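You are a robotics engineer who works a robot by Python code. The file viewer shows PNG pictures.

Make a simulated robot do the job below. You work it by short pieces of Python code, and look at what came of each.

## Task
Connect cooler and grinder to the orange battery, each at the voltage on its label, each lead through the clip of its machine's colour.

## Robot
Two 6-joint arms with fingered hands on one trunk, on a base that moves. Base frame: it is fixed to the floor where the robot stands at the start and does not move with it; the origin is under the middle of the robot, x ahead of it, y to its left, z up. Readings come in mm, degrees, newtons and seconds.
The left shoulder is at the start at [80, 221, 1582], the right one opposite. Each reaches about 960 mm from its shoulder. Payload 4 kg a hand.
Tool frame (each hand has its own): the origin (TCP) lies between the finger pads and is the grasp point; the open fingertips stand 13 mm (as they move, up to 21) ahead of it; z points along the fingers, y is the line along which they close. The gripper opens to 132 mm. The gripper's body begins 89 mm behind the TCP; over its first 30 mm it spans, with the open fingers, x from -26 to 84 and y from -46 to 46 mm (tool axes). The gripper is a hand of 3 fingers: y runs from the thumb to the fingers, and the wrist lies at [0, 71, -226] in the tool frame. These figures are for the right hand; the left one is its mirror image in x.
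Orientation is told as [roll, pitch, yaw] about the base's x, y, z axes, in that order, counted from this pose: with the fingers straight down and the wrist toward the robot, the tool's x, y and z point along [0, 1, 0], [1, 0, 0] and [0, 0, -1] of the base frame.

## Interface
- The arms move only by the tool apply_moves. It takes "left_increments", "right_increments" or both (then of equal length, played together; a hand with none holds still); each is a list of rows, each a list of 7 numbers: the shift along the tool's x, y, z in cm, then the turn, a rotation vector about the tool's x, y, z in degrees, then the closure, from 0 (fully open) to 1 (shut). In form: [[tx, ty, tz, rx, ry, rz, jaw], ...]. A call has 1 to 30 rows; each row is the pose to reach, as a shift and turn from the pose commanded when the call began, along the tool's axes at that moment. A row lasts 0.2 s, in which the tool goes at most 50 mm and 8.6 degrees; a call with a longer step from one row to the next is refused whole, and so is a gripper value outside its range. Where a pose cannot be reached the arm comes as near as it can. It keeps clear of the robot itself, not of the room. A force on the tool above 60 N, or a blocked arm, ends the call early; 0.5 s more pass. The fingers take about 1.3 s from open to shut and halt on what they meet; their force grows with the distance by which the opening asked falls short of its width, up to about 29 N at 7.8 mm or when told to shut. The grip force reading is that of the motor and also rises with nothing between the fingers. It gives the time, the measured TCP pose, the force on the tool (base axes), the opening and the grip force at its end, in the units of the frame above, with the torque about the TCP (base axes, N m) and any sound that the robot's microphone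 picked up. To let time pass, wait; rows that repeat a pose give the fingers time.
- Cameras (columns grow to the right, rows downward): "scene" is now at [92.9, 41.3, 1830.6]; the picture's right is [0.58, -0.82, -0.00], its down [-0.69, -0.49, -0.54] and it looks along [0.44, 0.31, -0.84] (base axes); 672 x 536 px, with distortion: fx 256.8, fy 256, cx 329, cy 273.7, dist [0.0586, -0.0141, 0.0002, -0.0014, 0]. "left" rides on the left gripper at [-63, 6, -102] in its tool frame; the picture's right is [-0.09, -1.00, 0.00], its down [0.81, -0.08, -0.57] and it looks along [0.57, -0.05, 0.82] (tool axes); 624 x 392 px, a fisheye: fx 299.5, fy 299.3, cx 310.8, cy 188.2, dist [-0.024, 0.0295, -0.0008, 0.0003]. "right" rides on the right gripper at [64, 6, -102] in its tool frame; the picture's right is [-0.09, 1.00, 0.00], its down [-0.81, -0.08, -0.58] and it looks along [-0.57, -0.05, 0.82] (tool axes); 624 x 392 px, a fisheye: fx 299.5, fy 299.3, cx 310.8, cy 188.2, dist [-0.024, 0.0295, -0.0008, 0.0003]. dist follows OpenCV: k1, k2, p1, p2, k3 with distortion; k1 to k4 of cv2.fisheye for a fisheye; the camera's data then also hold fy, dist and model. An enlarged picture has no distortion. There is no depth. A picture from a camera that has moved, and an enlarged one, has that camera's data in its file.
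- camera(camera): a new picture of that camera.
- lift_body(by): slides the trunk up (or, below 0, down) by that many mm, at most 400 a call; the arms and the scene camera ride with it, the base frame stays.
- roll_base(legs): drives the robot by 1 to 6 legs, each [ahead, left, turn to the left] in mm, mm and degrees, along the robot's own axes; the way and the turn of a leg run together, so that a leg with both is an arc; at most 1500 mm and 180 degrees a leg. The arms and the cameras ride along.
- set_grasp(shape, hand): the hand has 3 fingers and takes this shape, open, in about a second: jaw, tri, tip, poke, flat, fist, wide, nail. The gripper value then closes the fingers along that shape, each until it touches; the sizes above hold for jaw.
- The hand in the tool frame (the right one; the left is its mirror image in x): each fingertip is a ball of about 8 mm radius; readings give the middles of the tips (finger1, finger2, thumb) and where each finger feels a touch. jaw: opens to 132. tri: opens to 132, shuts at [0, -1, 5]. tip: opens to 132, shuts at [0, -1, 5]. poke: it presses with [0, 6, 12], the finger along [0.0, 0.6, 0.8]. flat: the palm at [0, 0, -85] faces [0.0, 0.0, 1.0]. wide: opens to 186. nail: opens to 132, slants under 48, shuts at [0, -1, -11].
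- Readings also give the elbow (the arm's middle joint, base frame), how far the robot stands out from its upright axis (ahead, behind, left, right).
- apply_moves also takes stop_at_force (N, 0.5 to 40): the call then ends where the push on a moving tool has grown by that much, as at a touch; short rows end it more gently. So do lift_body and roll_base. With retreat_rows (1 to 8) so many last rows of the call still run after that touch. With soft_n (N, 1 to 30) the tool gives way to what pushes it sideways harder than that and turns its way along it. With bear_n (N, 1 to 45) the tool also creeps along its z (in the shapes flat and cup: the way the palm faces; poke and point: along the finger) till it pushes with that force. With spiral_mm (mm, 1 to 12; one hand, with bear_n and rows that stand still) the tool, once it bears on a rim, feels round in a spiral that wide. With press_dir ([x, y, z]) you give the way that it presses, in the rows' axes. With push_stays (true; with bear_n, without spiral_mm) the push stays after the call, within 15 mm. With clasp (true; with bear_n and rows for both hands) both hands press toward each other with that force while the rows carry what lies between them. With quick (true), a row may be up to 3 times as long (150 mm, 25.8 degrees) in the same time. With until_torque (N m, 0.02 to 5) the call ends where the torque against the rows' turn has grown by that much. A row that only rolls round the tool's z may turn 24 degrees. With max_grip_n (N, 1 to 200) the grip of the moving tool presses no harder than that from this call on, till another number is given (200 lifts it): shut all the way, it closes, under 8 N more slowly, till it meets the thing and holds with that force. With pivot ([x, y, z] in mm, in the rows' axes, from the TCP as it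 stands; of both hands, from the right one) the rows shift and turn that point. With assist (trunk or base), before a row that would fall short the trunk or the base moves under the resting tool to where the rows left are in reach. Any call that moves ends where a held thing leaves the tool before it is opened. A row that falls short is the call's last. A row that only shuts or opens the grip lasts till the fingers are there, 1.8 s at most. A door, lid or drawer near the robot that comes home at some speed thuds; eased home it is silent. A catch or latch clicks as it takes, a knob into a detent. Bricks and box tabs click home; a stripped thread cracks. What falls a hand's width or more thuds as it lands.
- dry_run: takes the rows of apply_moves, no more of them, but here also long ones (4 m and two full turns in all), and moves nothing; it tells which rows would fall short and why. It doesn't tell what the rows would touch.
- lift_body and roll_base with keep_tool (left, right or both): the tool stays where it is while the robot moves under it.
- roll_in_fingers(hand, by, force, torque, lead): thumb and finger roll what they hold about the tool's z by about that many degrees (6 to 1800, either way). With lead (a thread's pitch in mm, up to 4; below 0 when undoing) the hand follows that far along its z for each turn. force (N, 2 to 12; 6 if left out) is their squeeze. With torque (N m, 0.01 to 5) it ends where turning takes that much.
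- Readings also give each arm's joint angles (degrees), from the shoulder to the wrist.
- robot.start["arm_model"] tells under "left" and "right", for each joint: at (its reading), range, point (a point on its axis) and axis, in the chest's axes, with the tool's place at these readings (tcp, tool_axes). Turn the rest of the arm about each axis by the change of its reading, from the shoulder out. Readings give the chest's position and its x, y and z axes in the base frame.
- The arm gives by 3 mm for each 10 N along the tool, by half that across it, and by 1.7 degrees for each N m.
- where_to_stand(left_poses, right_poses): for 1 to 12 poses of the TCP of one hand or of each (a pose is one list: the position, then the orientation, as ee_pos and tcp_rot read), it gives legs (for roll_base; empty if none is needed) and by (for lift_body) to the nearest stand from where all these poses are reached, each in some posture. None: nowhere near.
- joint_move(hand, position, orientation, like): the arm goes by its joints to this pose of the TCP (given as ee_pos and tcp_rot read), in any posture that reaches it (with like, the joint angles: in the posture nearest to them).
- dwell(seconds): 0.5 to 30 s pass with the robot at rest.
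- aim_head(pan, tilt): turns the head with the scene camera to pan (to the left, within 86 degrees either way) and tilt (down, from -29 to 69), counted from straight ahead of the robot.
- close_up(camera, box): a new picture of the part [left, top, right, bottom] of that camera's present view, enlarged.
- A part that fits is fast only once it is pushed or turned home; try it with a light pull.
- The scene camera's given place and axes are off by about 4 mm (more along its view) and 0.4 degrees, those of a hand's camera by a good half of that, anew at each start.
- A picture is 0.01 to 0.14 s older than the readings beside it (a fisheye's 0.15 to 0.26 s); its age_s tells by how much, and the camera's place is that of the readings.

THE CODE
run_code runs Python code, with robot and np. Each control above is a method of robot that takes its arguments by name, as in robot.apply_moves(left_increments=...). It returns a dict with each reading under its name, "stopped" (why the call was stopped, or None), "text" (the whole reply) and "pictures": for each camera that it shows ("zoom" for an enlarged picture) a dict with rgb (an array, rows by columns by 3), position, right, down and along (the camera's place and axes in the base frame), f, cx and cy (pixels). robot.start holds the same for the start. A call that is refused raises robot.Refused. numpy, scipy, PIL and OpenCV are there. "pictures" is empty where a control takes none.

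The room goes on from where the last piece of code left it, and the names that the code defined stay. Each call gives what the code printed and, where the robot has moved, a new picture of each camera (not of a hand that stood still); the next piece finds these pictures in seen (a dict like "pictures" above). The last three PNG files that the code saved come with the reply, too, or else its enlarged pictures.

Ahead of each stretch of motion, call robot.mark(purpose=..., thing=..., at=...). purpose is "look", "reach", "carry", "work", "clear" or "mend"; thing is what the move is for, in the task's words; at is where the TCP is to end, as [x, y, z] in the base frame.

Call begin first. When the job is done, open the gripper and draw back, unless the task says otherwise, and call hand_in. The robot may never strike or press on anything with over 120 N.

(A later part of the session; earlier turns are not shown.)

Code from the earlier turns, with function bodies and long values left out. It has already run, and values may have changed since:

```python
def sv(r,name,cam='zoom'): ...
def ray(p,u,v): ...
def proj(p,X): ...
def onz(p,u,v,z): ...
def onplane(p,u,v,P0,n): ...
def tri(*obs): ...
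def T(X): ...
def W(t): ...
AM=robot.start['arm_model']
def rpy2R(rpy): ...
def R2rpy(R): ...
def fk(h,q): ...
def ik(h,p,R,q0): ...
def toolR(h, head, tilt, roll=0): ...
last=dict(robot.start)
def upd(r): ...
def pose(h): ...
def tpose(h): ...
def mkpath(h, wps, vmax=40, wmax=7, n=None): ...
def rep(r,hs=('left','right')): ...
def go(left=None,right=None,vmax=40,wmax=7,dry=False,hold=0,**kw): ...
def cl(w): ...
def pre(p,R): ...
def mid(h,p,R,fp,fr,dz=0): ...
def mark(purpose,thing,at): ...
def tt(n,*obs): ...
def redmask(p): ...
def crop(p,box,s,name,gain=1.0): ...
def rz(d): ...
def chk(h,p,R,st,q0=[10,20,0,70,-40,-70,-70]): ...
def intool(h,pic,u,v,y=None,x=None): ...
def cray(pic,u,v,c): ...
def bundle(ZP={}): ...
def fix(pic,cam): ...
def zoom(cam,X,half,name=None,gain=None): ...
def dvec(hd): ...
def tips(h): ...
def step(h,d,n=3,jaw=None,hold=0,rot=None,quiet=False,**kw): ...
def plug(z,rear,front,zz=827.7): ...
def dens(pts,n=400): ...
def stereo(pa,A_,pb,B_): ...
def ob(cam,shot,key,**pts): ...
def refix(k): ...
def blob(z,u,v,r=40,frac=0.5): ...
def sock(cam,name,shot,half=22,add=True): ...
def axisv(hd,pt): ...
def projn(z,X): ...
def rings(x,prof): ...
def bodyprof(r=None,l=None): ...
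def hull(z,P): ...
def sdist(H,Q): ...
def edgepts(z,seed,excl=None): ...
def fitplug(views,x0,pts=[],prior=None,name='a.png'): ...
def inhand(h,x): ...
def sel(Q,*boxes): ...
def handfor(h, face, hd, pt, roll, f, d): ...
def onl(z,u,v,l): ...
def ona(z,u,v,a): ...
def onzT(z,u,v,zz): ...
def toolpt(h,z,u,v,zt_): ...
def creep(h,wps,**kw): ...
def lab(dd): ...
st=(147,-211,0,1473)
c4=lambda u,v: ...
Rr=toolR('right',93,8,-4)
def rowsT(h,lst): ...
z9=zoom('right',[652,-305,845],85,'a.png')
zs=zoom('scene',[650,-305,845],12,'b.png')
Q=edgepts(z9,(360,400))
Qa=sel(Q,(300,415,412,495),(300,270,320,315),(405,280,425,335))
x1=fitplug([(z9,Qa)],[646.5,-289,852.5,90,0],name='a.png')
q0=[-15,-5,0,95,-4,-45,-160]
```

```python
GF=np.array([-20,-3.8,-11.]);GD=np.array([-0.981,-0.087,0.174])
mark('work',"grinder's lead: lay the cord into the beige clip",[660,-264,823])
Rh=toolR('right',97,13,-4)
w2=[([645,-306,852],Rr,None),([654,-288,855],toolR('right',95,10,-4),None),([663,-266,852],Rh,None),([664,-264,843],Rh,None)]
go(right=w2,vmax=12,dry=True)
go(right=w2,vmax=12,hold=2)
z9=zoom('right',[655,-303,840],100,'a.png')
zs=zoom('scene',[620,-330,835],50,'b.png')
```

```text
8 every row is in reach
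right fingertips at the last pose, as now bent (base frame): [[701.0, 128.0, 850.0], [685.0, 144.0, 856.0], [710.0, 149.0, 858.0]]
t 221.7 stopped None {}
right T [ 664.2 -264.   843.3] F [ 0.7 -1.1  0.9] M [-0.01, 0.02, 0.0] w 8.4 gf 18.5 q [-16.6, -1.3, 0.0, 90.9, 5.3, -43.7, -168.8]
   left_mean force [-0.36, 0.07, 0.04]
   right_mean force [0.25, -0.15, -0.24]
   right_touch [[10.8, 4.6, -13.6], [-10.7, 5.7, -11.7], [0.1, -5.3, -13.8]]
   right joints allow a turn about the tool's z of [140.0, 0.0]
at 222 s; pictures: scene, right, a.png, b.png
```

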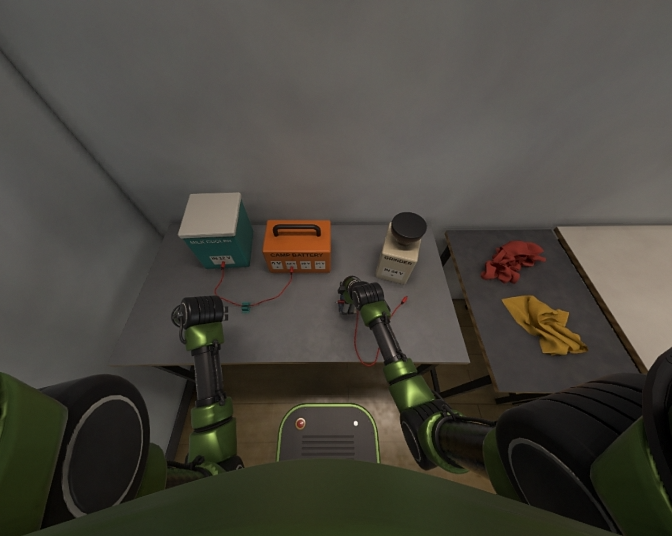

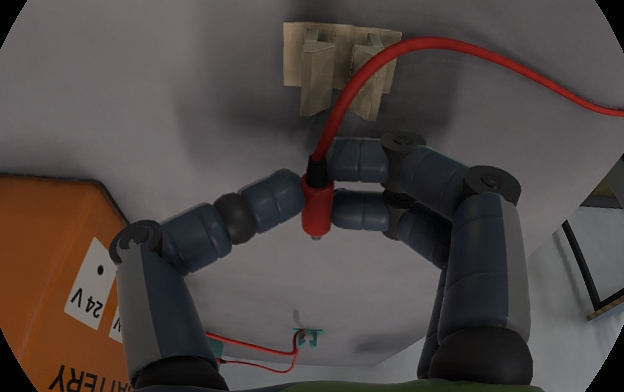

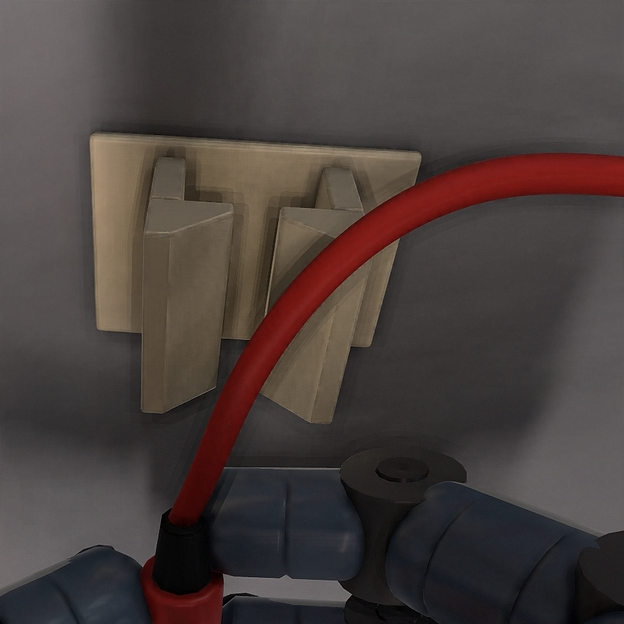

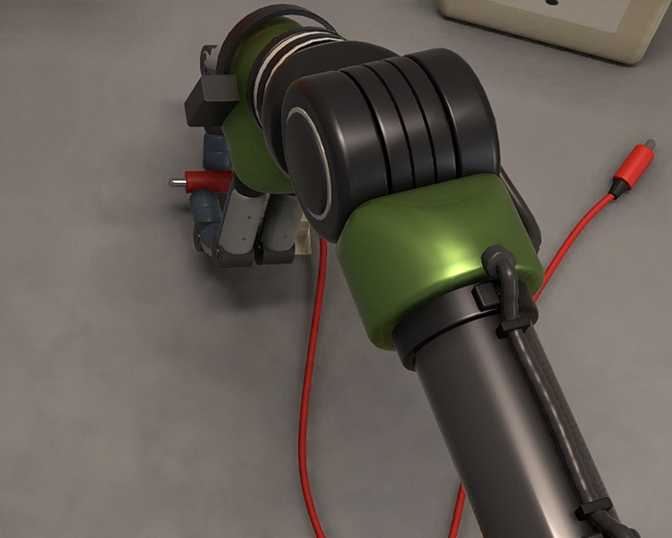

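```python
pc,Rc=tpose('right');print('relief end FK',pc+Rc@(GF-36.7*GD),tips('right'))
print('relief',onzT(z9,184,524,856))
for px,zz in (((200,485),856),((216,440),855.5),((243,385),855),((275,330),854),((310,287),853),((345,252),852),((400,214),850),((480,182),847),((560,173),843)): print(px,onzT(z9,*px,zz))
for nm,px,zz in (('far lip R',(233,206),837),('near lip R',(281,208),837),('far lip L',(216,387),839),('far apex L',(163,413),846.3),('near apex L',(312,423),846.3),('near outer L',(332,423),846.3),('far apex R',(168,235),846.3)): print(nm,onzT(z9,*px,zz))
```

```text
relief end FK [ 666.2 -283.5  856.5] [array([ 655.3, -279. ,  850.3]), array([ 650.8, -256.5,  855.8]), array([ 674.5, -265.8,  858.1])]
relief [ 666.  -281.6  856. ]
(200, 485) [ 664.2 -288.8  856. ]
(216, 440) [ 662.7 -295.9  855.5]
(243, 385) [ 660.2 -303.8  855. ]
(275, 330) [ 657.3 -310.4  854. ]
(310, 287) [ 654.1 -315.1  853. ]
(345, 252) [ 651.  -318.7  852. ]
(400, 214) [ 645.8 -322.   850. ]
(480, 182) [ 637.6 -324.5  847. ]
(560, 173) [ 628.1 -324.5  843. ]
far lip R [ 662.6 -317.   837. ]
near lip R [ 656.8 -317.1  837. ]
far lip L [ 662.6 -293.   839. ]
far apex L [ 669.8 -293.1  846.3]
near apex L [ 649.3 -292.9  846.3]
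near outer L [ 646.6 -293.1  846.3]
far apex R [ 670.  -317.   846.3]
at 222 s; pictures: none, as the robot has not moved
```

```python
GR=GF-36.7*GD
def byrel(X,hd,tl,ro):
    Rq=toolR('right',hd,tl,ro);return (np.array(X,float)-Rq@GR,Rq,None)
w3=[byrel([665.5,-283.5,849],94.5,18,-2),byrel([663,-283.3,841.5],92,23,0),byrel([662,-283,836.3],91,25,1)]
for p_,R_,_ in w3: print(p_,chk('right',p_,R_,st,q0)[:3],'rear nail z',(p_+R_@[12,5,1])[2].round(1),'ball',(p_+R_@np.array(last['right_fingertips'][0])))
go(right=w3,vmax=4,wmax=3,dry=True)
```

```text
[ 663.7 -263.   837.4] (array([ -14.4,   -0.4,    0. ,   88.4,    9.8,  -43.9, -168. ]), np.float64(0.0), 4) rear nail z 832.6 ball [ 654.5 -278.1  843.7]
[ 661.6 -261.8  831.7] (array([ -12.3,   -0.2,    0. ,   86.6,   15.2,  -43.3, -168.2]), np.float64(0.0), 4) rear nail z 826.1 ball [ 652.1 -277.1  837.2]
[ 660.9 -261.2  827.3] (array([ -11.5,   -0. ,    0. ,   85.2,   17.5,  -42.8, -168.4]), np.float64(0.0), 4) rear nail z 821.4 ball [ 651.1 -276.4  832.4]
8 every row is in reach
right fingertips at the last pose, as now bent (base frame): [[696.0, 127.0, 832.0], [684.0, 145.0, 843.0], [709.0, 147.0, 840.0]]
at 222 s; pictures: scene
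```

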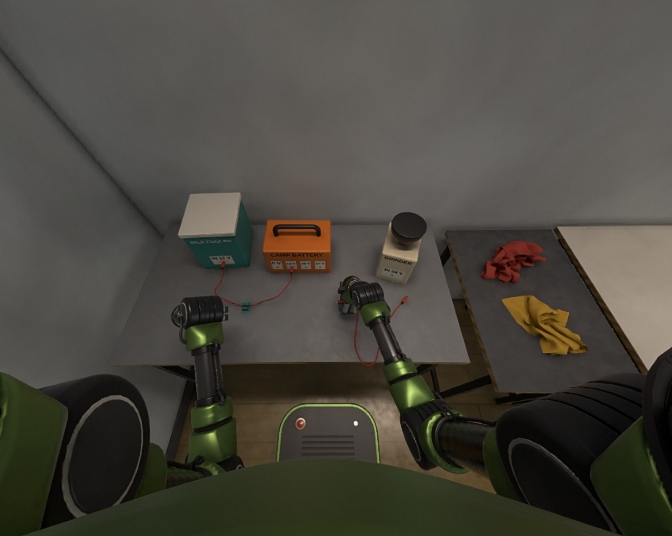

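```python
w3[-1]=byrel([662,-283,835.3],91,25,1)
go(right=w3,vmax=4,wmax=3,hold=2,stop_at_force=6)
z9=zoom('right',[655,-303,836],100,'a.png')
```

```text
t 223.9 stopped None {}
right T [ 661.1 -261.2  826.1] F [-0.  -0.2  0.5] M [-0.0, 0.01, 0.03] w 8.0 gf 17.8 q [-11.5, -0.1, 0.0, 85.4, 17.7, -43.2, -168.6]
   left_mean force [0.1, -0.35, -0.41]
   right_mean force [0.19, 0.63, -0.09]
   right_touch [[9.5, 4.9, -15.4], [-11.1, 6.3, -11.5], [-0.8, -5.2, -13.8]]
   right joints allow a turn about the tool's z of [340.0, 0.0]
at 224 s; pictures: scene, right, a.png
```

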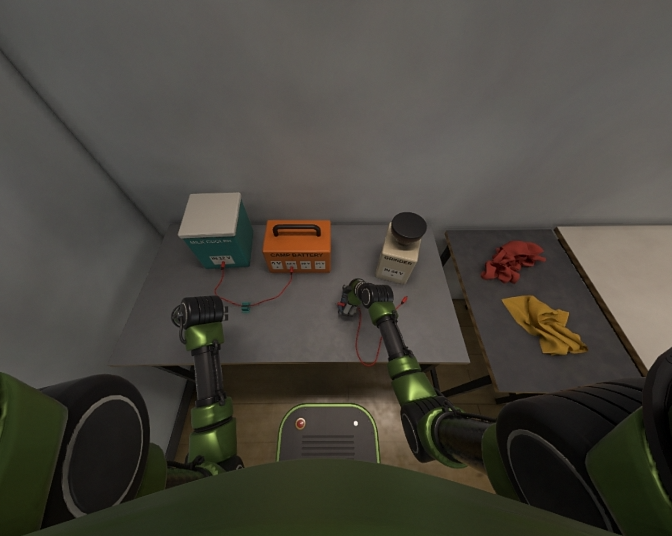

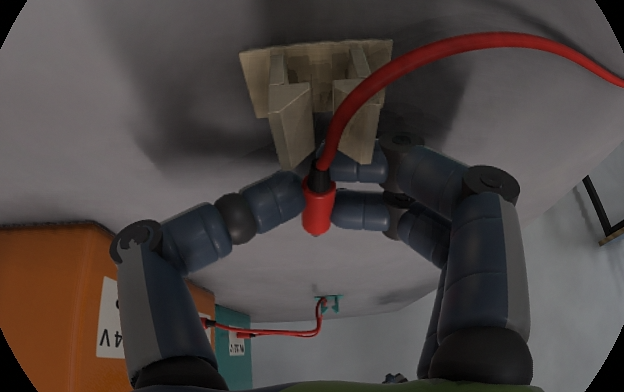

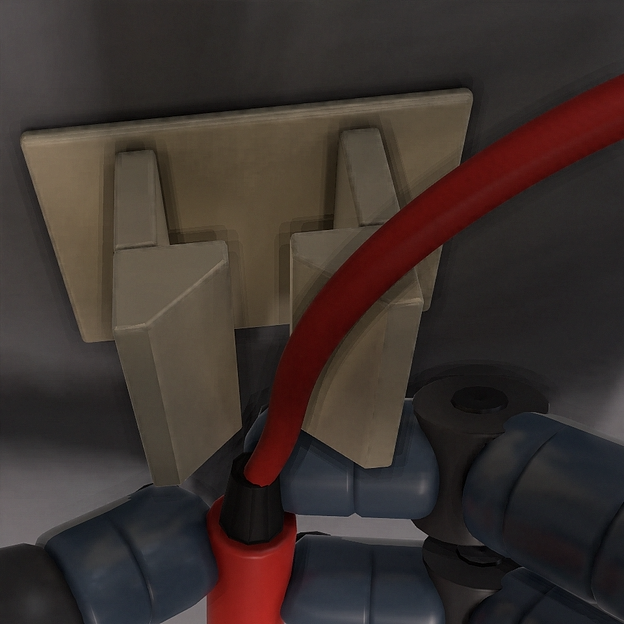

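```python
pc,Rc=tpose('right');print('relief end FK',pc+Rc@GR,tips('right'))
print('relief end',onl(z9,254,470,-283.5),onl(z9,254,470,-285),'rear face',onl(z9,252,520,-274))
for px,l_ in (((272,450),-289),((280,435),-293),((287,400),-299),((300,355),-306),((320,320),-312),((345,293),-317),((335,303),-317)): print(px,onl(z9,*px,l_))
for nm,px,l_ in (('far lip R',(227,241),-317),('far lip R top',(227,260),-317),('near lip R',(290,235),-317),('near lip R top',(292,255),-317),('near lip L top',(302,430),-293),('far lip L top',(240,430),-293),('near apex L',(365,467),-293)): print(nm,onl(z9,*px,l_))
zs=zoom('scene',[658,-285,835],14,'b.png')
```

```text
relief end FK [ 662.3 -283.1  835.1] [array([ 651.6, -276.3,  831.1]), array([ 650. , -255.9,  840.4]), array([ 672.2, -267.6,  839.3])]
relief end [ 660.3 -283.5  837.4] [ 660.3 -285.   838.5] rear face [ 661.1 -274.   839.1]
(272, 450) [ 658.  -289.   838.5]
(280, 435) [ 657.1 -293.   839.4]
(287, 400) [ 656.2 -299.   839.3]
(300, 355) [ 654.9 -306.   839.3]
(320, 320) [ 653.2 -312.   840.7]
(345, 293) [ 651.4 -317.   842.7]
(335, 303) [ 652.4 -317.   843.8]
far lip R [ 661.3 -317.   834.6]
far lip R top [ 661.4 -317.   837.1]
near lip R [ 655.4 -317.   834.6]
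near lip R top [ 655.5 -317.   837.3]
near lip L top [ 654.5 -293.   839. ]
far lip L top [ 661.6 -293.   838.2]
near apex L [ 648.  -293.   844.9]
at 224 s; pictures: b.png
```

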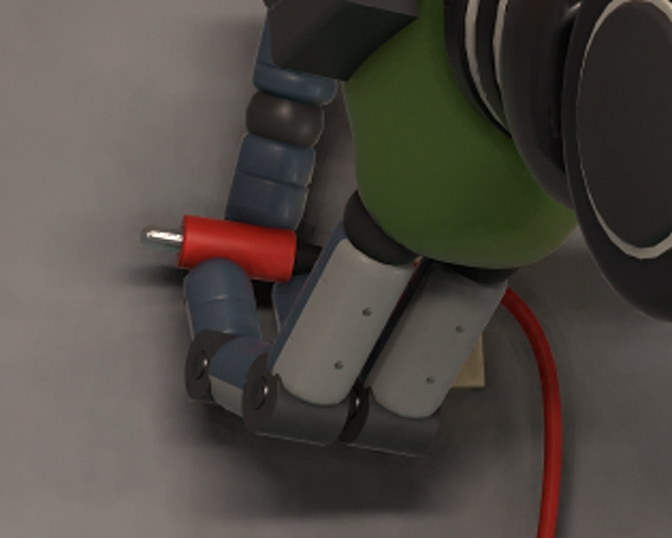

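```python
ft=np.array(last['right_fingertips'])
for hd,tl,ro in ((91,27,12),(93,27,14),(94,26,16),(95,25,20)):
    p_,R_,_=byrel([663,-284.5,830.8],hd,tl,ro)
    print(hd,tl,ro,p_,chk('right',p_,R_,st,q0)[:3],[np.round(p_+R_@t,1) for t in ft],'thumb knuckle',p_+R_@[0,-60,-45])
```

```text
91 27 12 [ 660.3 -262.4  822.9] (array([  -9.3,    5.9,    0. ,   78.5,   20.1,  -52.7, -167. ]), np.float64(0.0), 5) [array([ 651.9, -277.6,  829. ]), array([ 652.1, -257.5,  839.2]), array([ 673.7, -269.1,  833.6])] thumb knuckle [ 727.7 -281.6  849.6]
93 27 14 [ 659.3 -262.5  823. ] (array([  -9. ,    7.4,    0. ,   76.7,   21.3,  -55.2, -168.9]), np.float64(0.0), 3) [array([ 651.6, -278. ,  829.4]), array([ 651.5, -257.8,  839.5]), array([ 673.2, -268.8,  833.3])] thumb knuckle [ 728.2 -279.4  847.4]
94 26 16 [ 658.5 -262.8  822.7] (array([  -9.3,    8.9,    0. ,   75.2,   20.5,  -57.4, -169. ]), np.float64(0.0), 3) [array([ 651.4, -278.3,  829.7]), array([ 651.2, -257.9,  839.4]), array([ 672.9, -268.5,  832.6])] thumb knuckle [ 728.5 -277.6  845. ]
95 25 20 [ 657.5 -263.1  822.6] (array([  -9.6,   11.6,    0. ,   72. ,   19.6,  -61.1, -168.7]), np.float64(0.0), 3) [array([ 651.2, -278.6,  830.4]), array([ 651.2, -258. ,  839.6]), array([ 672.7, -268.3,  831.6])] thumb knuckle [ 729.2 -275.9  840.4]
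at 224 s; pictures: none, as the robot has not moved
```

```python
go(right=[byrel([662.8,-284,834],92,26,8),byrel([662.8,-284.5,830.8],93,27,14)],vmax=4,wmax=4,hold=2,stop_at_force=3)
print(tips('right'))
z9=zoom('right',[655,-303,836],100,'a.png')
zs=zoom('scene',[658,-285,835],14,'b.png')
```

```text
t 225.8 stopped None {}
right T [ 658.7 -263.3  823.9] F [ 0.4 -0.5 -0.1] M [-0.03, -0.01, 0.02] w 6.3 gf 13.1 q [-9.2, 6.8, 0.0, 78.0, 21.0, -55.4, -168.7]
   left_mean force [-0.02, 0.08, -0.11]
   right_mean force [0.23, 0.15, -0.29]
   right_touch [[9.3, 5.7, -15.0], [-10.7, 6.6, -11.3], [-1.9, -3.6, -13.9]]
   right joints allow a turn about the tool's z of [150.0, 0.0]
[array([ 651. , -278.8,  830.4]), array([ 651. , -258.6,  840.4]), array([ 672.8, -269.4,  833.8])]
at 226 s; pictures: scene, right, a.png, b.png
```

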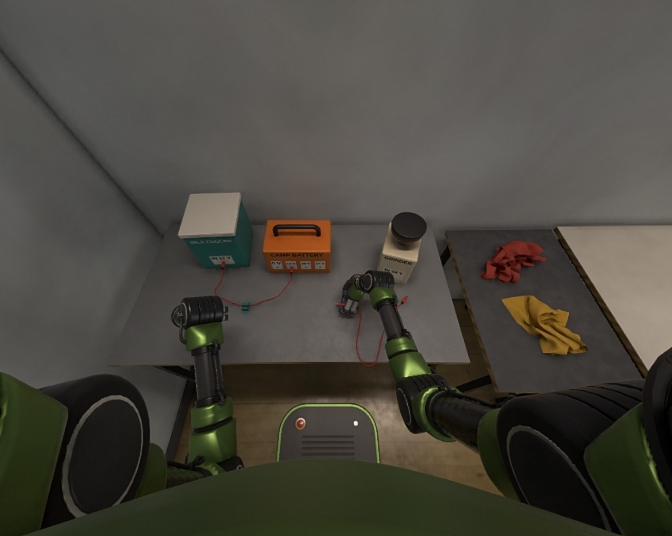

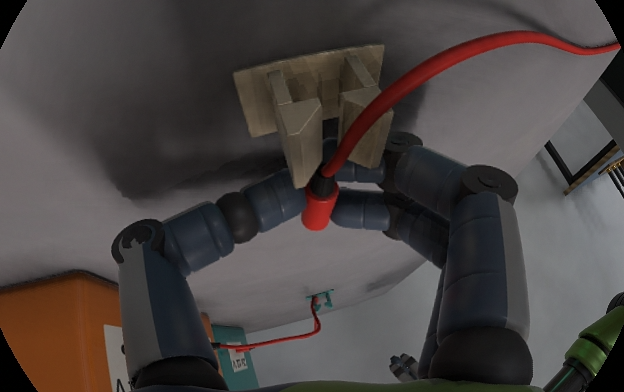

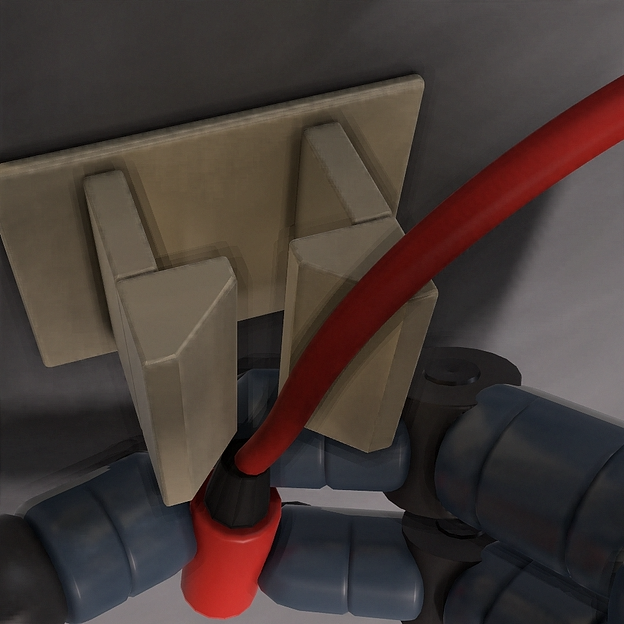

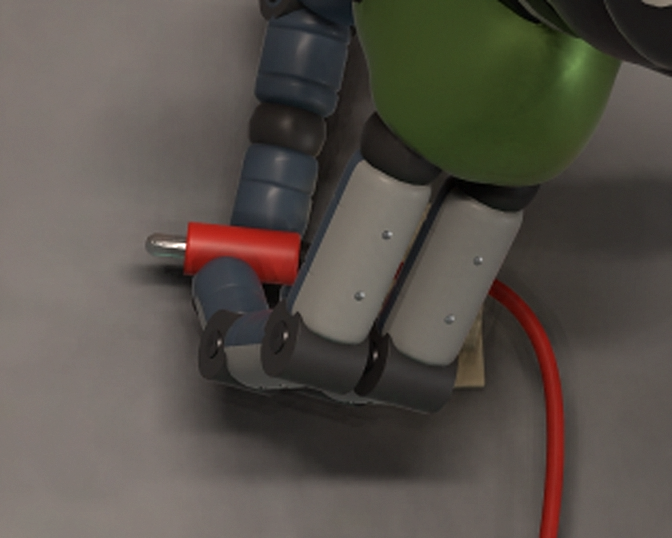

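```python
pc,Rc=tpose('right');print(last['right_fingertips'])
Q=edgepts(z9,(230,570));Qa=sel(Q,(175,560,262,624),(185,495,205,520),(265,485,290,520))
Qs=edgepts(zs,(250,245));Qs=sel(Qs,(180,215,305,255),(180,255,196,280),(265,270,305,290))
x1=fitplug([(z9,Qa),(zs,Qs)],[664,-248,838,85,0],pts=[(z9,247,457,-36.7),(zs,147,246,8.8)],name='a.png');inhand('right',x1)
x1=fitplug([(z9,Qa)],[664,-248,838,85,0],pts=[(z9,247,457,-36.7)],name='b.png');inhand('right',x1)
```

```text
[[11.5, 9.8, -10.6], [-11.0, 11.3, -10.4], [0.2, -11.0, -14.6]]
face [ 663.4 -249.2  836.1] head 83.7 pitch 1.5 rear [ 660.4 -275.7  835.4] cost 45.1
in tool: face [-18.3  -2.2  -5.4] rel tilt 22.8 yaw -9.2
   tip behind face 30.9 offset [1.7 7.4 6.8]
   tip behind face 10.6 offset [-2.3 11.9 -0.9]
   tip behind face 19.1 offset [  1.1 -11.6  -1.7]
face [ 664.4 -245.3  836.4] head 82.3 pitch 0.8 rear [ 660.9 -271.7  836.1] cost 14.1
in tool: face [-22.   -3.4  -4.3] rel tilt 23.1 yaw -10.9
   tip behind face 35.1 offset [1.9 7.1 7.4]
   tip behind face 14.9 offset [-2.4 12.1 -0.3]
   tip behind face 22.8 offset [  1.6 -11.6  -1.4]
at 226 s; pictures: a.png, b.png
```

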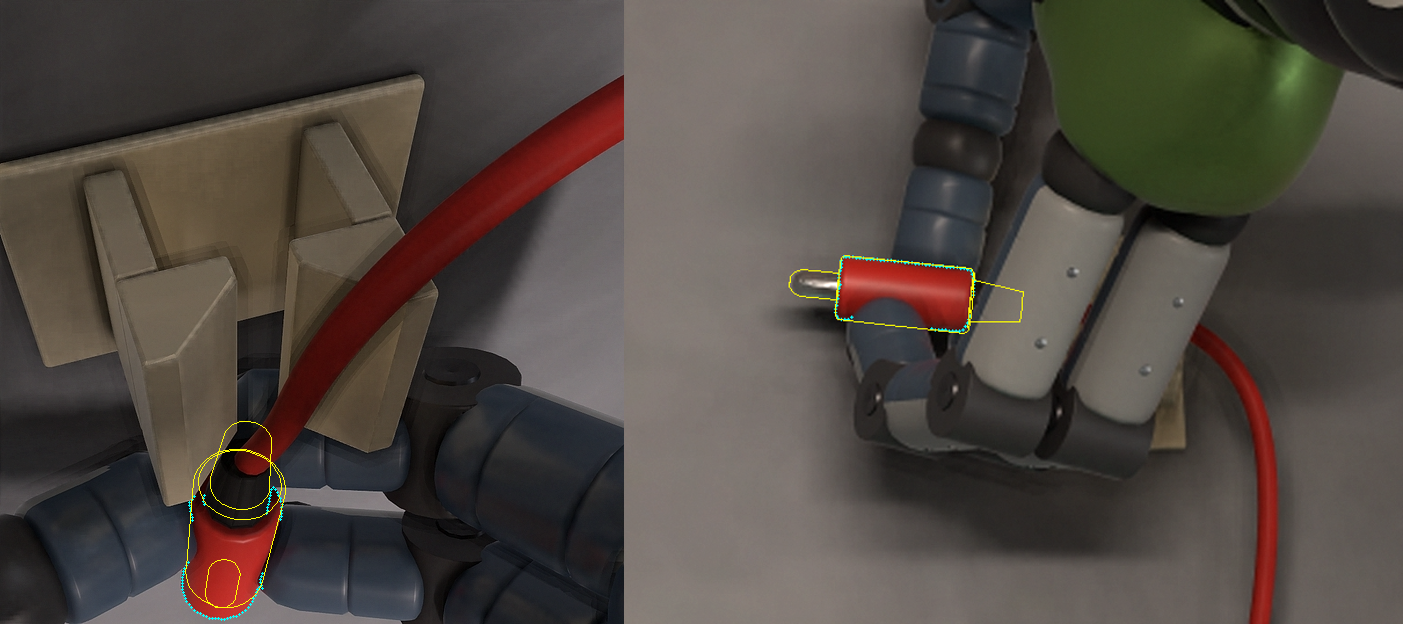

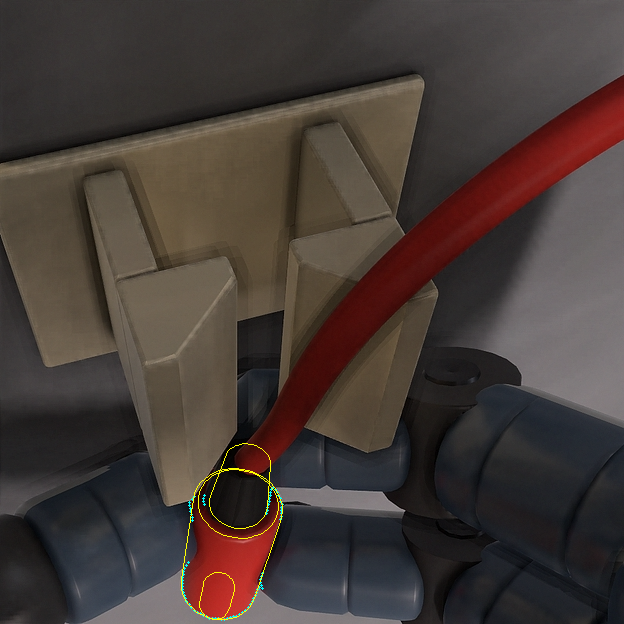

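```python
creep('right',[[1.5,0.3,0],[3.2,0.7,0],[4.5,1,0],[4.5,1,0],[4.5,1,0]],stop_at_force=4)
print(tips('right'))
z9=zoom('right',[655,-303,836],100,'a.png')
```

```text
t 227.0 stopped None {}
right T [ 663.4 -261.6  822.9] F [-0.5  0.1  1.1] M [-0.01, 0.01, -0.01] w 6.4 gf 12.3 q [-9.3, 7.6, 0.0, 76.8, 21.0, -55.0, -168.7]
   left_mean force [0.63, -0.07, -0.17]
   right_mean force [0.29, -0.33, -0.05]
   right_touch [[7.6, 5.9, -16.5], [-9.7, 5.7, -10.5], [-0.4, -4.2, -13.7]]
   right joints allow a turn about the tool's z of [150.0, 0.0]
[array([ 655.6, -277. ,  829.4]), array([ 655.6, -256.8,  839.4]), array([ 675.4, -266.9,  832.8])]
at 227 s; pictures: scene, right, a.png
```

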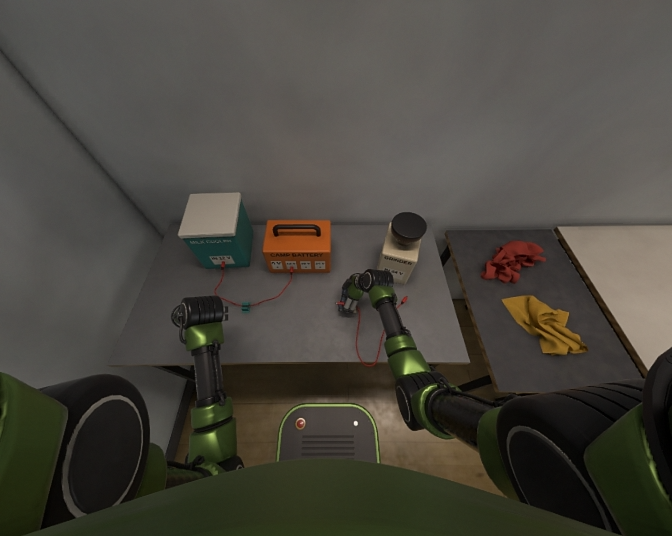

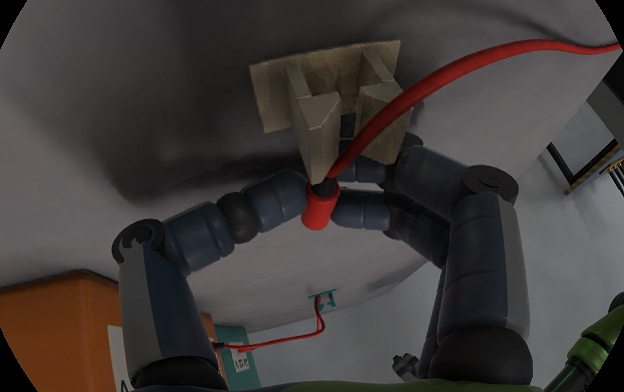

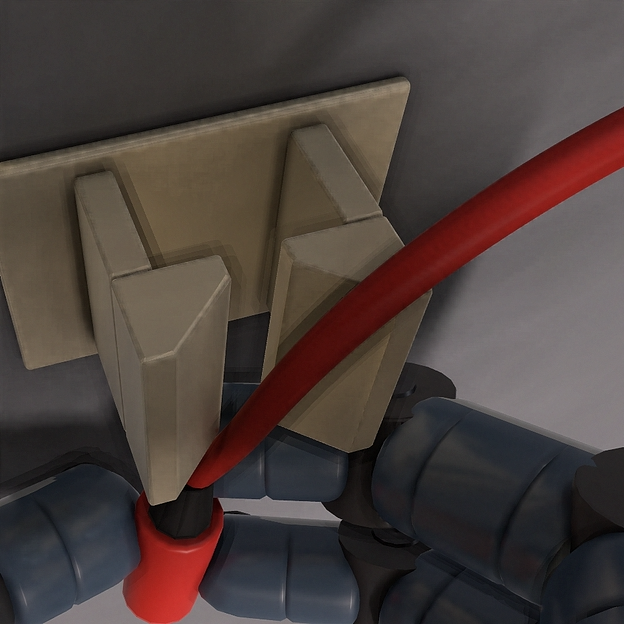

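```python
mark('mend',"grinder's lead, battery plug: straighten it in the fingers on the clip's ridge",[647,-310,841])
Rs_=toolR('right',93,8,-3)
w4=[([661,-264,840],toolR('right',92,20,8),None),([656,-275,854],toolR('right',92,13,2),None),([649.5,-298,855],Rs_,None),([648,-307,852],Rs_,None)]
go(right=w4,vmax=14,wmax=5,dry=True)
go(right=w4,vmax=14,wmax=5,hold=2)
print(tips('right'))
z9=zoom('right',[652,-305,845],85,'a.png')
zs=zoom('scene',[650,-305,845],12,'b.png')
```

```text
9 every row is in reach
right fingertips at the last pose, as now bent (base frame): [[711.0, 84.0, 861.0], [694.0, 101.0, 864.0], [719.0, 104.0, 866.0]]
t 229.5 stopped None {}
right T [ 647.3 -307.2  850.9] F [ 0.2 -0.8  1.1] M [-0.02, 0.02, 0.01] w 7.1 gf 13.0 q [-14.9, -4.7, 0.0, 96.8, -2.5, -48.4, -164.9]
   left_mean force [-0.21, -0.13, 0.01]
   right_mean force [0.29, -0.26, 0.09]
   right_touch [[8.2, 7.1, -15.9], [-10.1, 6.7, -11.2], [-1.4, -3.3, -13.3]]
   right joints allow a turn about the tool's z of [120.0, 0.0]
[array([ 637.7, -320.6,  859.3]), array([ 634.8, -298.5,  862.1]), array([ 655.8, -308.9,  866.2])]
at 229 s; pictures: scene, right, a.png, b.png
```

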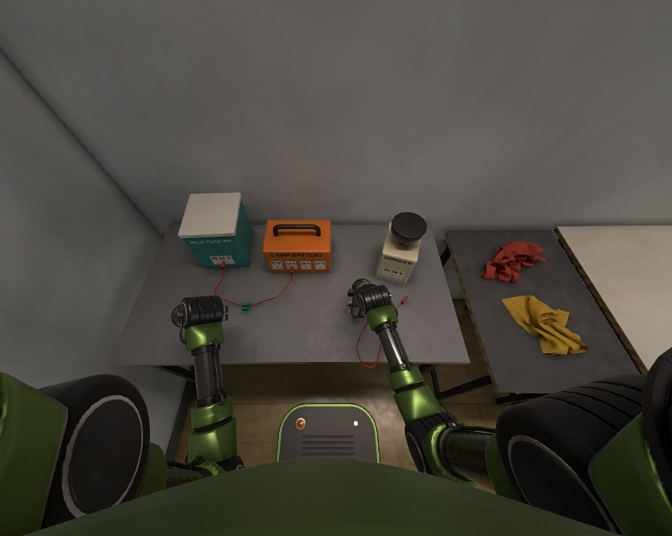

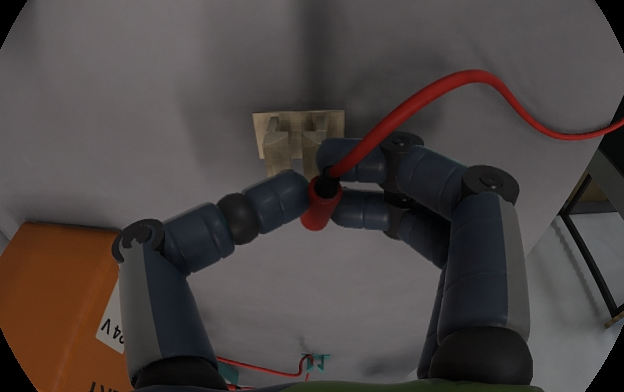

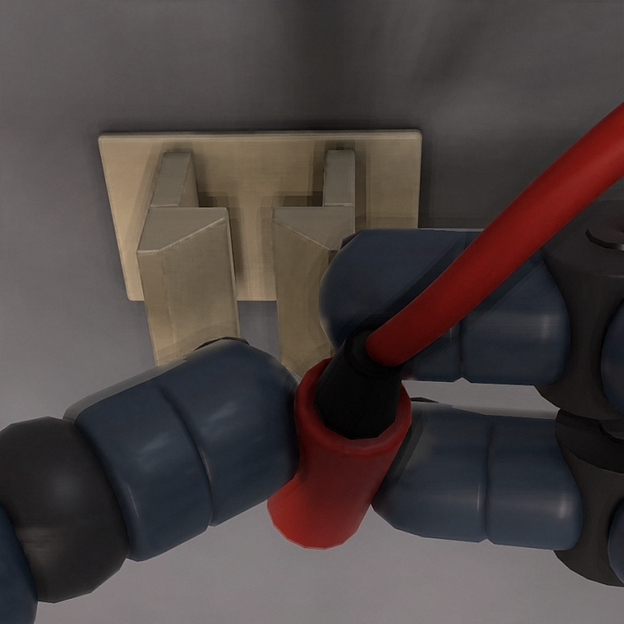

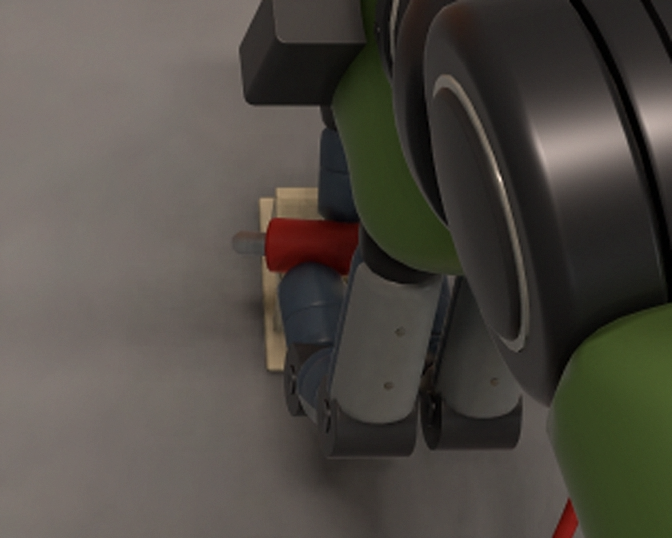

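```python
pc,Rc=tpose('right');print(last['right_fingertips'])
Q=edgepts(z9,(320,480));Qa=sel(Q,(260,495,365,555),(293,360,325,400),(400,385,415,420),(365,440,405,495))
Qs=edgepts(zs,(300,240));Qs=sel(Qs,(260,212,315,255),(260,255,283,275),(335,262,355,280))
xa=fitplug([(z9,Qa)],[653,-288,858,76,-17],pts=[(z9,376,353,-36.7)],name='b.png');fa,da=inhand('right',xa)
x1=fitplug([(z9,Qa),(zs,Qs)],xa,pts=[(z9,376,353,-36.7),(zs,233,242,8.8)],name='a.png');fb,db=inhand('right',x1)
```

```text
[[11.5, 9.8, -10.6], [-11.0, 11.3, -10.4], [0.1, -9.2, -15.0]]
face [ 651.5 -287.8  860.7] head 78.1 pitch -17.0 rear [ 646.2 -312.8  868.5] cost 10.7
in tool: face [-20.3  -5.8  -6.8] rel tilt 25.4 yaw -14.9
   tip behind face 33.0 offset [ 3.   7.9 10.3]
   tip behind face 13.6 offset [-2.6 13.9  2.2]
   tip behind face 20.5 offset [ 2.5 -8.2  0.6]
face [ 651.4 -289.   861.6] head 78.4 pitch -18.0 rear [ 646.3 -313.9  869.8] cost 46.3
in tool: face [-19.2  -5.7  -7.8] rel tilt 26.4 yaw -14.6
   tip behind face 31.4 offset [ 3.5  8.4 11.1]
   tip behind face 12.1 offset [-2.3 14.3  2.8]
   tip behind face 19.1 offset [ 2.7 -7.8  1.3]
at 229 s; pictures: b.png, a.png
```

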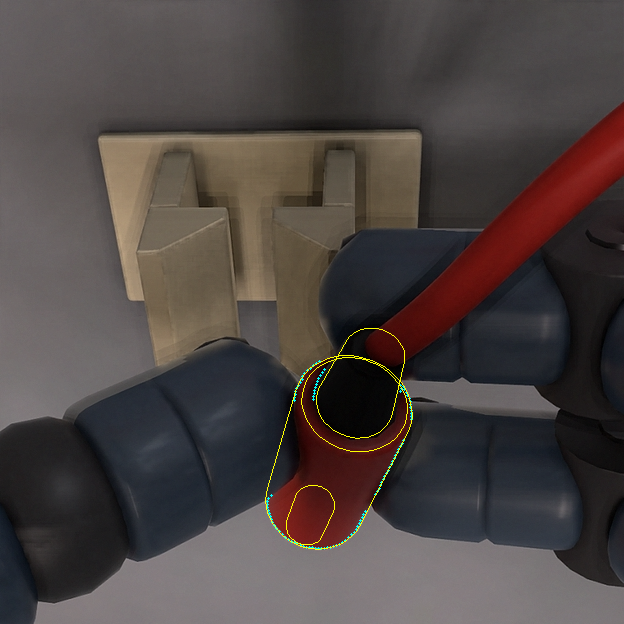

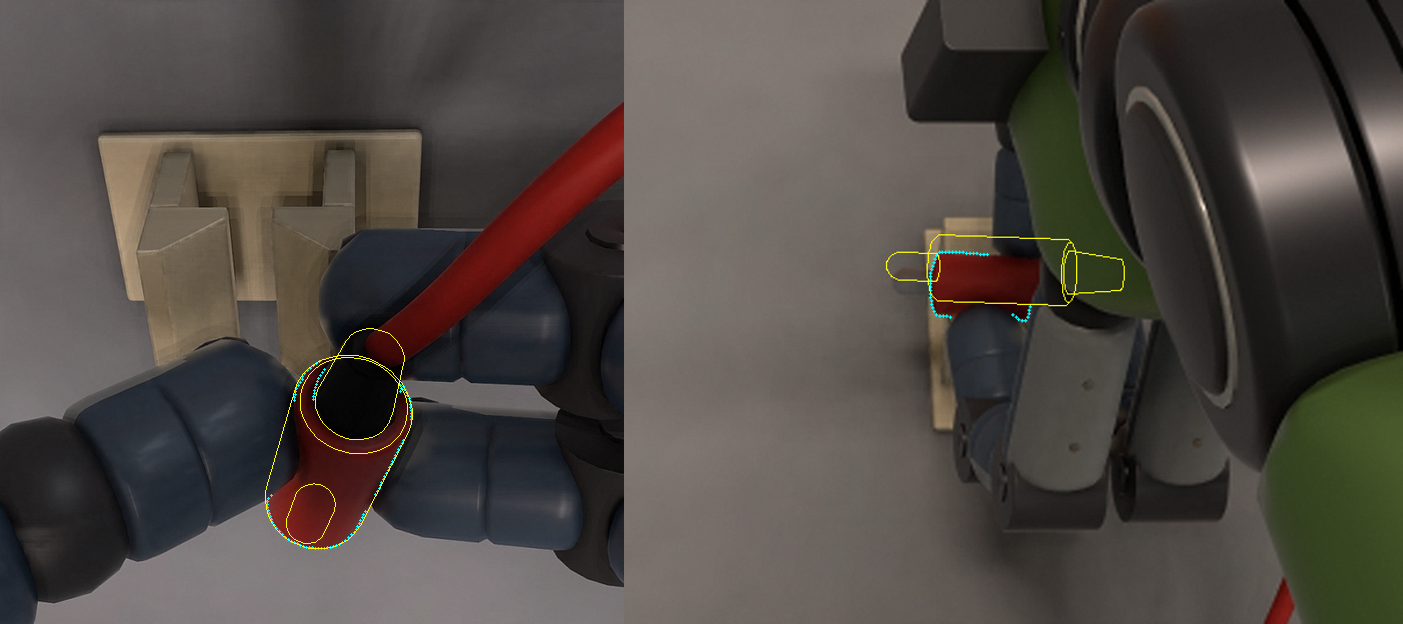

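```python
GF=np.array([-19.7,-3.2,-7.2]);GD=(da+db)/np.linalg.norm(da+db)
s24=np.array([808.4,-182.2,871.])
pI,RI=handfor('right',s24-[8.8+11,0,0],-0.3,0,0,GF,GD)
print(pI,np.round(RI,2),chk('right',pI+[20,0,0],RI,st))
hdI=np.degrees(np.arctan2(-RI[1,0],-RI[0,0]));print('hand heading',hdI,'y z-comp',RI[2,1])
for c in ([-45,-46,-105],[-28,-46,-89],[-12,-84,-70],[-12,-60,-45],[-22,30,-25],[-20,11,-10]):
    print(c,'behind face',((RI@GF)[0]-(RI@np.array(c))[0]).round(1))
w5=[([648,-262,852],toolR('right',84,11,-2),None),([668,-208,850],toolR('right',60,17,0),None),([725,-184,852],toolR('right',28,23,0),None),(pI,RI,None)]
go(right=w5,vmax=22,wmax=6,dry=True)
```

```text
[ 773.9 -183.1  855.8] [[-0.9 -0.2  0.4]
 [-0.2  1.   0.1]
 [-0.4 -0.1 -0.9]] (array([-34.1,  30.3,   0. ,  46.4, -50.4, -77.6, -48. ]), np.float64(0.0), 37, array([ 406.7, -307.9, 1169.2]), array([ 675.4, -125.9, 1054.6]))
hand heading 14.469990210905292 y z-comp -0.05353072129684437
[-45, -46, -105] behind face 11.1
[-28, -46, -89] behind face 18.9
[-12, -84, -70] behind face 16.0
[-12, -60, -45] behind face 10.5
[-22, 30, -25] behind face 13.2
[-20, 11, -10] behind face 4.1
19 every row is in reach
right fingertips at the last pose, as now bent (base frame): [[731.0, 269.0, 862.0], [743.0, 287.0, 872.0], [750.0, 263.0, 871.0]]
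at 229 s; pictures: scene
```

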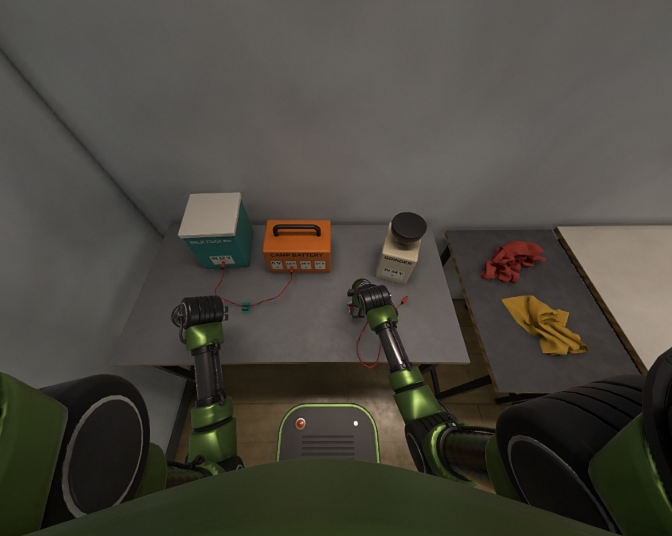

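```python
mark('carry',"grinder's lead, battery plug, to the 24 V socket",pI+[20,0,0])
go(right=w5,vmax=22,wmax=6,hold=2,stop_at_force=None) if False else go(right=w5,vmax=22,wmax=6,hold=2)
print(tips('right'),last['right_fingertips'])
z9=zoom('right',s24-[22,0,0],80,'a.png')
zs=zoom('scene',s24-[22,0,0],14,'b.png')
zl=zoom('left',s24-[22,0,0],45,'c.png')
```

```text
t 233.7 stopped None {}
right T [ 775.2 -183.   856.8] F [-0.5  0.9  0. ] M [-0.0, -0.02, 0.03] w 7.2 gf 12.3 q [-35.6, 25.8, 0.0, 54.4, -50.1, -80.7, -49.5]
   left_mean force [0.11, 0.31, 0.1]
   right_mean force [-0.14, 0.09, -0.02]
   right_touch [[7.9, 6.2, -16.7], [-9.5, 6.2, -10.4], [-2.0, -4.0, -15.2]]
   right joints allow a turn about the tool's z of [240.0, -90.0]
[array([ 758.1, -178.3,  861.4]), array([ 777.7, -170. ,  870.3]), array([ 770.6, -192.7,  870.7])] [[11.9, 8.1, -11.4], [-11.0, 11.3, -10.4], [0.1, -9.2, -15.0]]
at 234 s; pictures: scene, right, a.png, b.png, c.png
```

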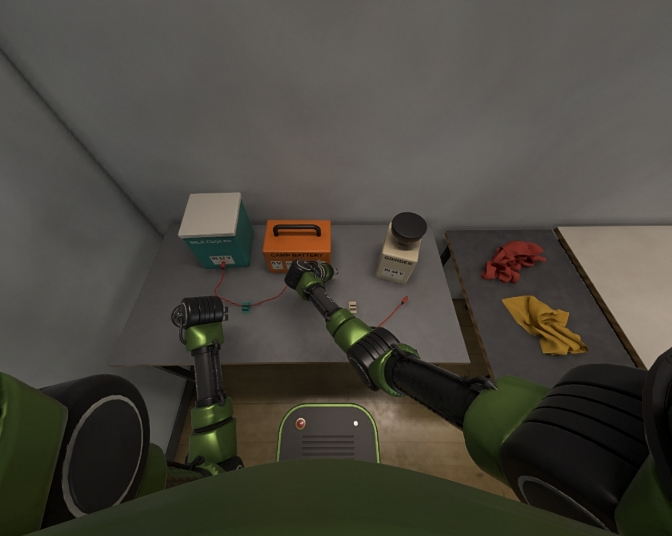

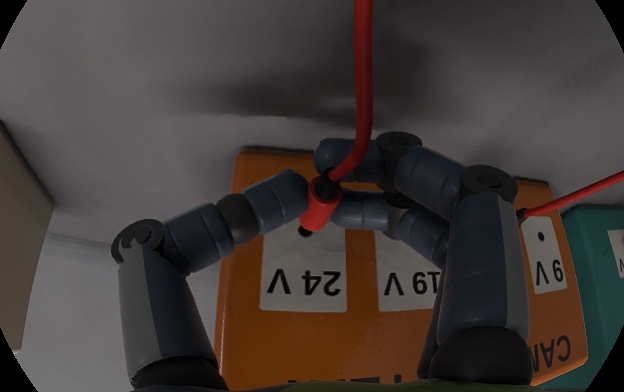

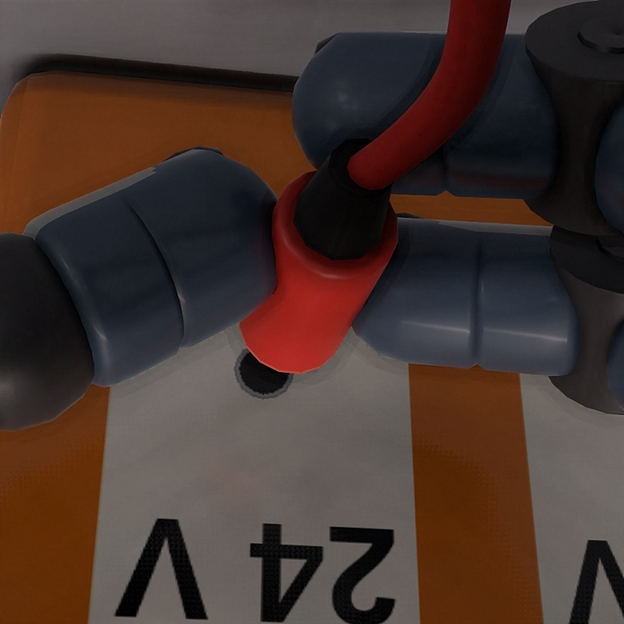

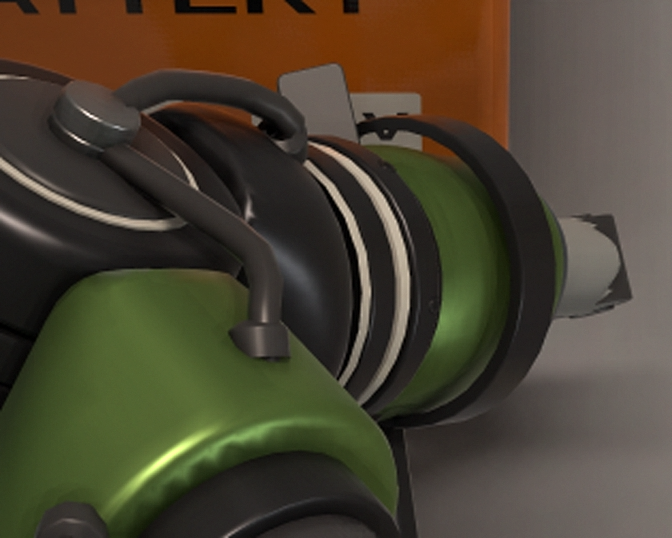

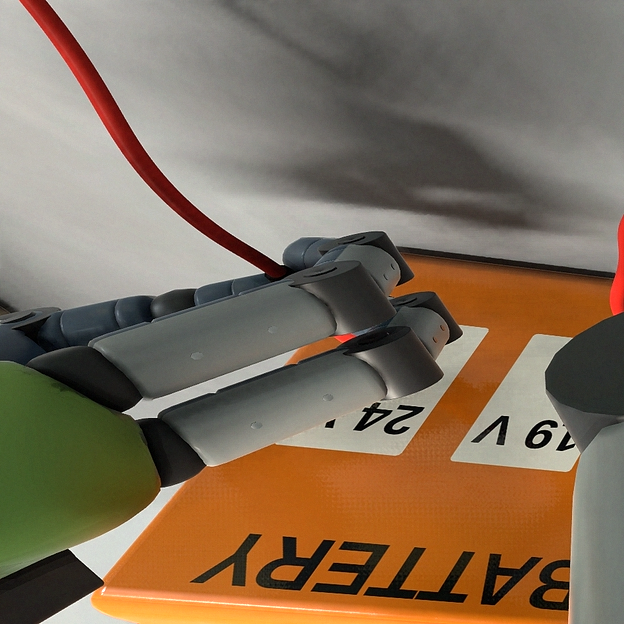

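```python
pc,Rc=tpose('right')
Q=edgepts(z9,(310,310));Qa=sel(Q,(235,320,350,378),(270,172,310,225),(385,200,402,250),(350,260,395,320))
xa=fitplug([(z9,Qa)],[*(pc+Rc@[-20,-5.8,-7]),0,0],pts=[(z9,359,165,-36.7)],name='a.png');fa,da=inhand('right',xa)
for a_ in (806,808.4,811): print('hole',ona(z9,264,372,a_))
print('tip',xa[:3]+8.8*axisv(xa[3],xa[4]),'axis at face',xa[:3]+axisv(xa[3],xa[4])*(808.4-xa[0]))
print('label edges at hole height',ona(z9,107,385,808.4),ona(z9,409,368,808.4),ona(z9,520,375,808.4))
print('bottom edge',onzT(z9,200,83,819.7),onzT(z9,280,90,819.7))
print('hole dia',np.linalg.norm(ona(z9,239,372,808.4)-ona(z9,289,372,808.4)))
```

```text
face [ 791.4 -183.7  872.2] head -1.6 pitch -0.5 rear [ 764.7 -183.   872.4] cost 17.1
in tool: face [-20.7  -5.2  -6.7] rel tilt 26.5 yaw -16.1
   tip behind face 33.4 offset [ 3.9  5.  10.2]
   tip behind face 14.1 offset [-2.4 13.   2.6]
   tip behind face 20.6 offset [ 3.1 -9.1  0.9]
hole [ 806.  -185.   872.7]
hole [ 808.4 -184.7  871.8]
hole [ 811.  -184.4  870.8]
tip [ 800.2 -184.   872.1] axis at face [ 808.4 -184.2  872. ]
label edges at hole height [ 808.4 -205.1  874.9] [ 808.4 -164.8  869.9] [ 808.4 -149.2  869.9]
bottom edge [ 817.1 -195.2  819.7] [ 816.9 -182.1  819.7]
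hole dia 6.717840396164491
at 234 s; pictures: a.png
```

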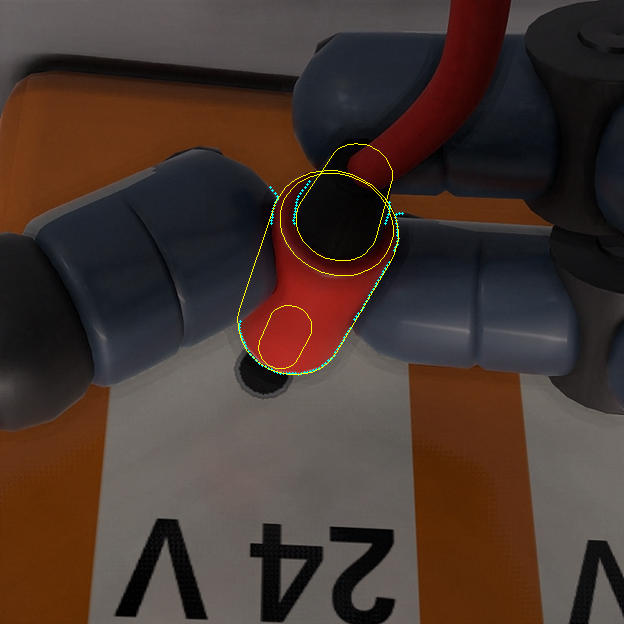

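```python
mark('work',"grinder's lead, battery plug: press it into the 24 V socket",pc+[17.5,-0.6,-0.2])
creep('right',[[3,-0.4,-0.1],[6,-0.6,-0.2],[8,-0.6,-0.2],[9.5,-0.6,-0.2],[11,-0.6,-0.2],[12.5,-0.6,-0.2],[12.5,-0.6,-0.2],[12.5,-0.6,-0.2]],stop_at_force=4)
print(last['right_fingertips'])
z9=zoom('right',s24-[12,0,0],80,'a.png')
```

```text
t 235.5 stopped None {}
right T [ 787.3 -183.6  856.4] F [-1.1  1.2 -1.7] M [-0.01, -0.01, 0.04] w 7.0 gf 12.3 q [-34.8, 28.1, 0.0, 50.6, -50.3, -79.0, -48.9]
   left_mean force [0.09, 0.09, 0.02]
   right_mean force [-0.83, 0.18, -0.71]
   right_touch [[8.1, 5.6, -14.2], [-10.4, 7.6, -10.8], [-2.3, -3.6, -15.4]]
   right joints allow a turn about the tool's z of [240.0, -90.0]
[[12.4, 8.1, -11.9], [-11.0, 11.3, -10.4], [0.1, -9.2, -15.0]]
at 236 s; pictures: scene, right, a.png
```

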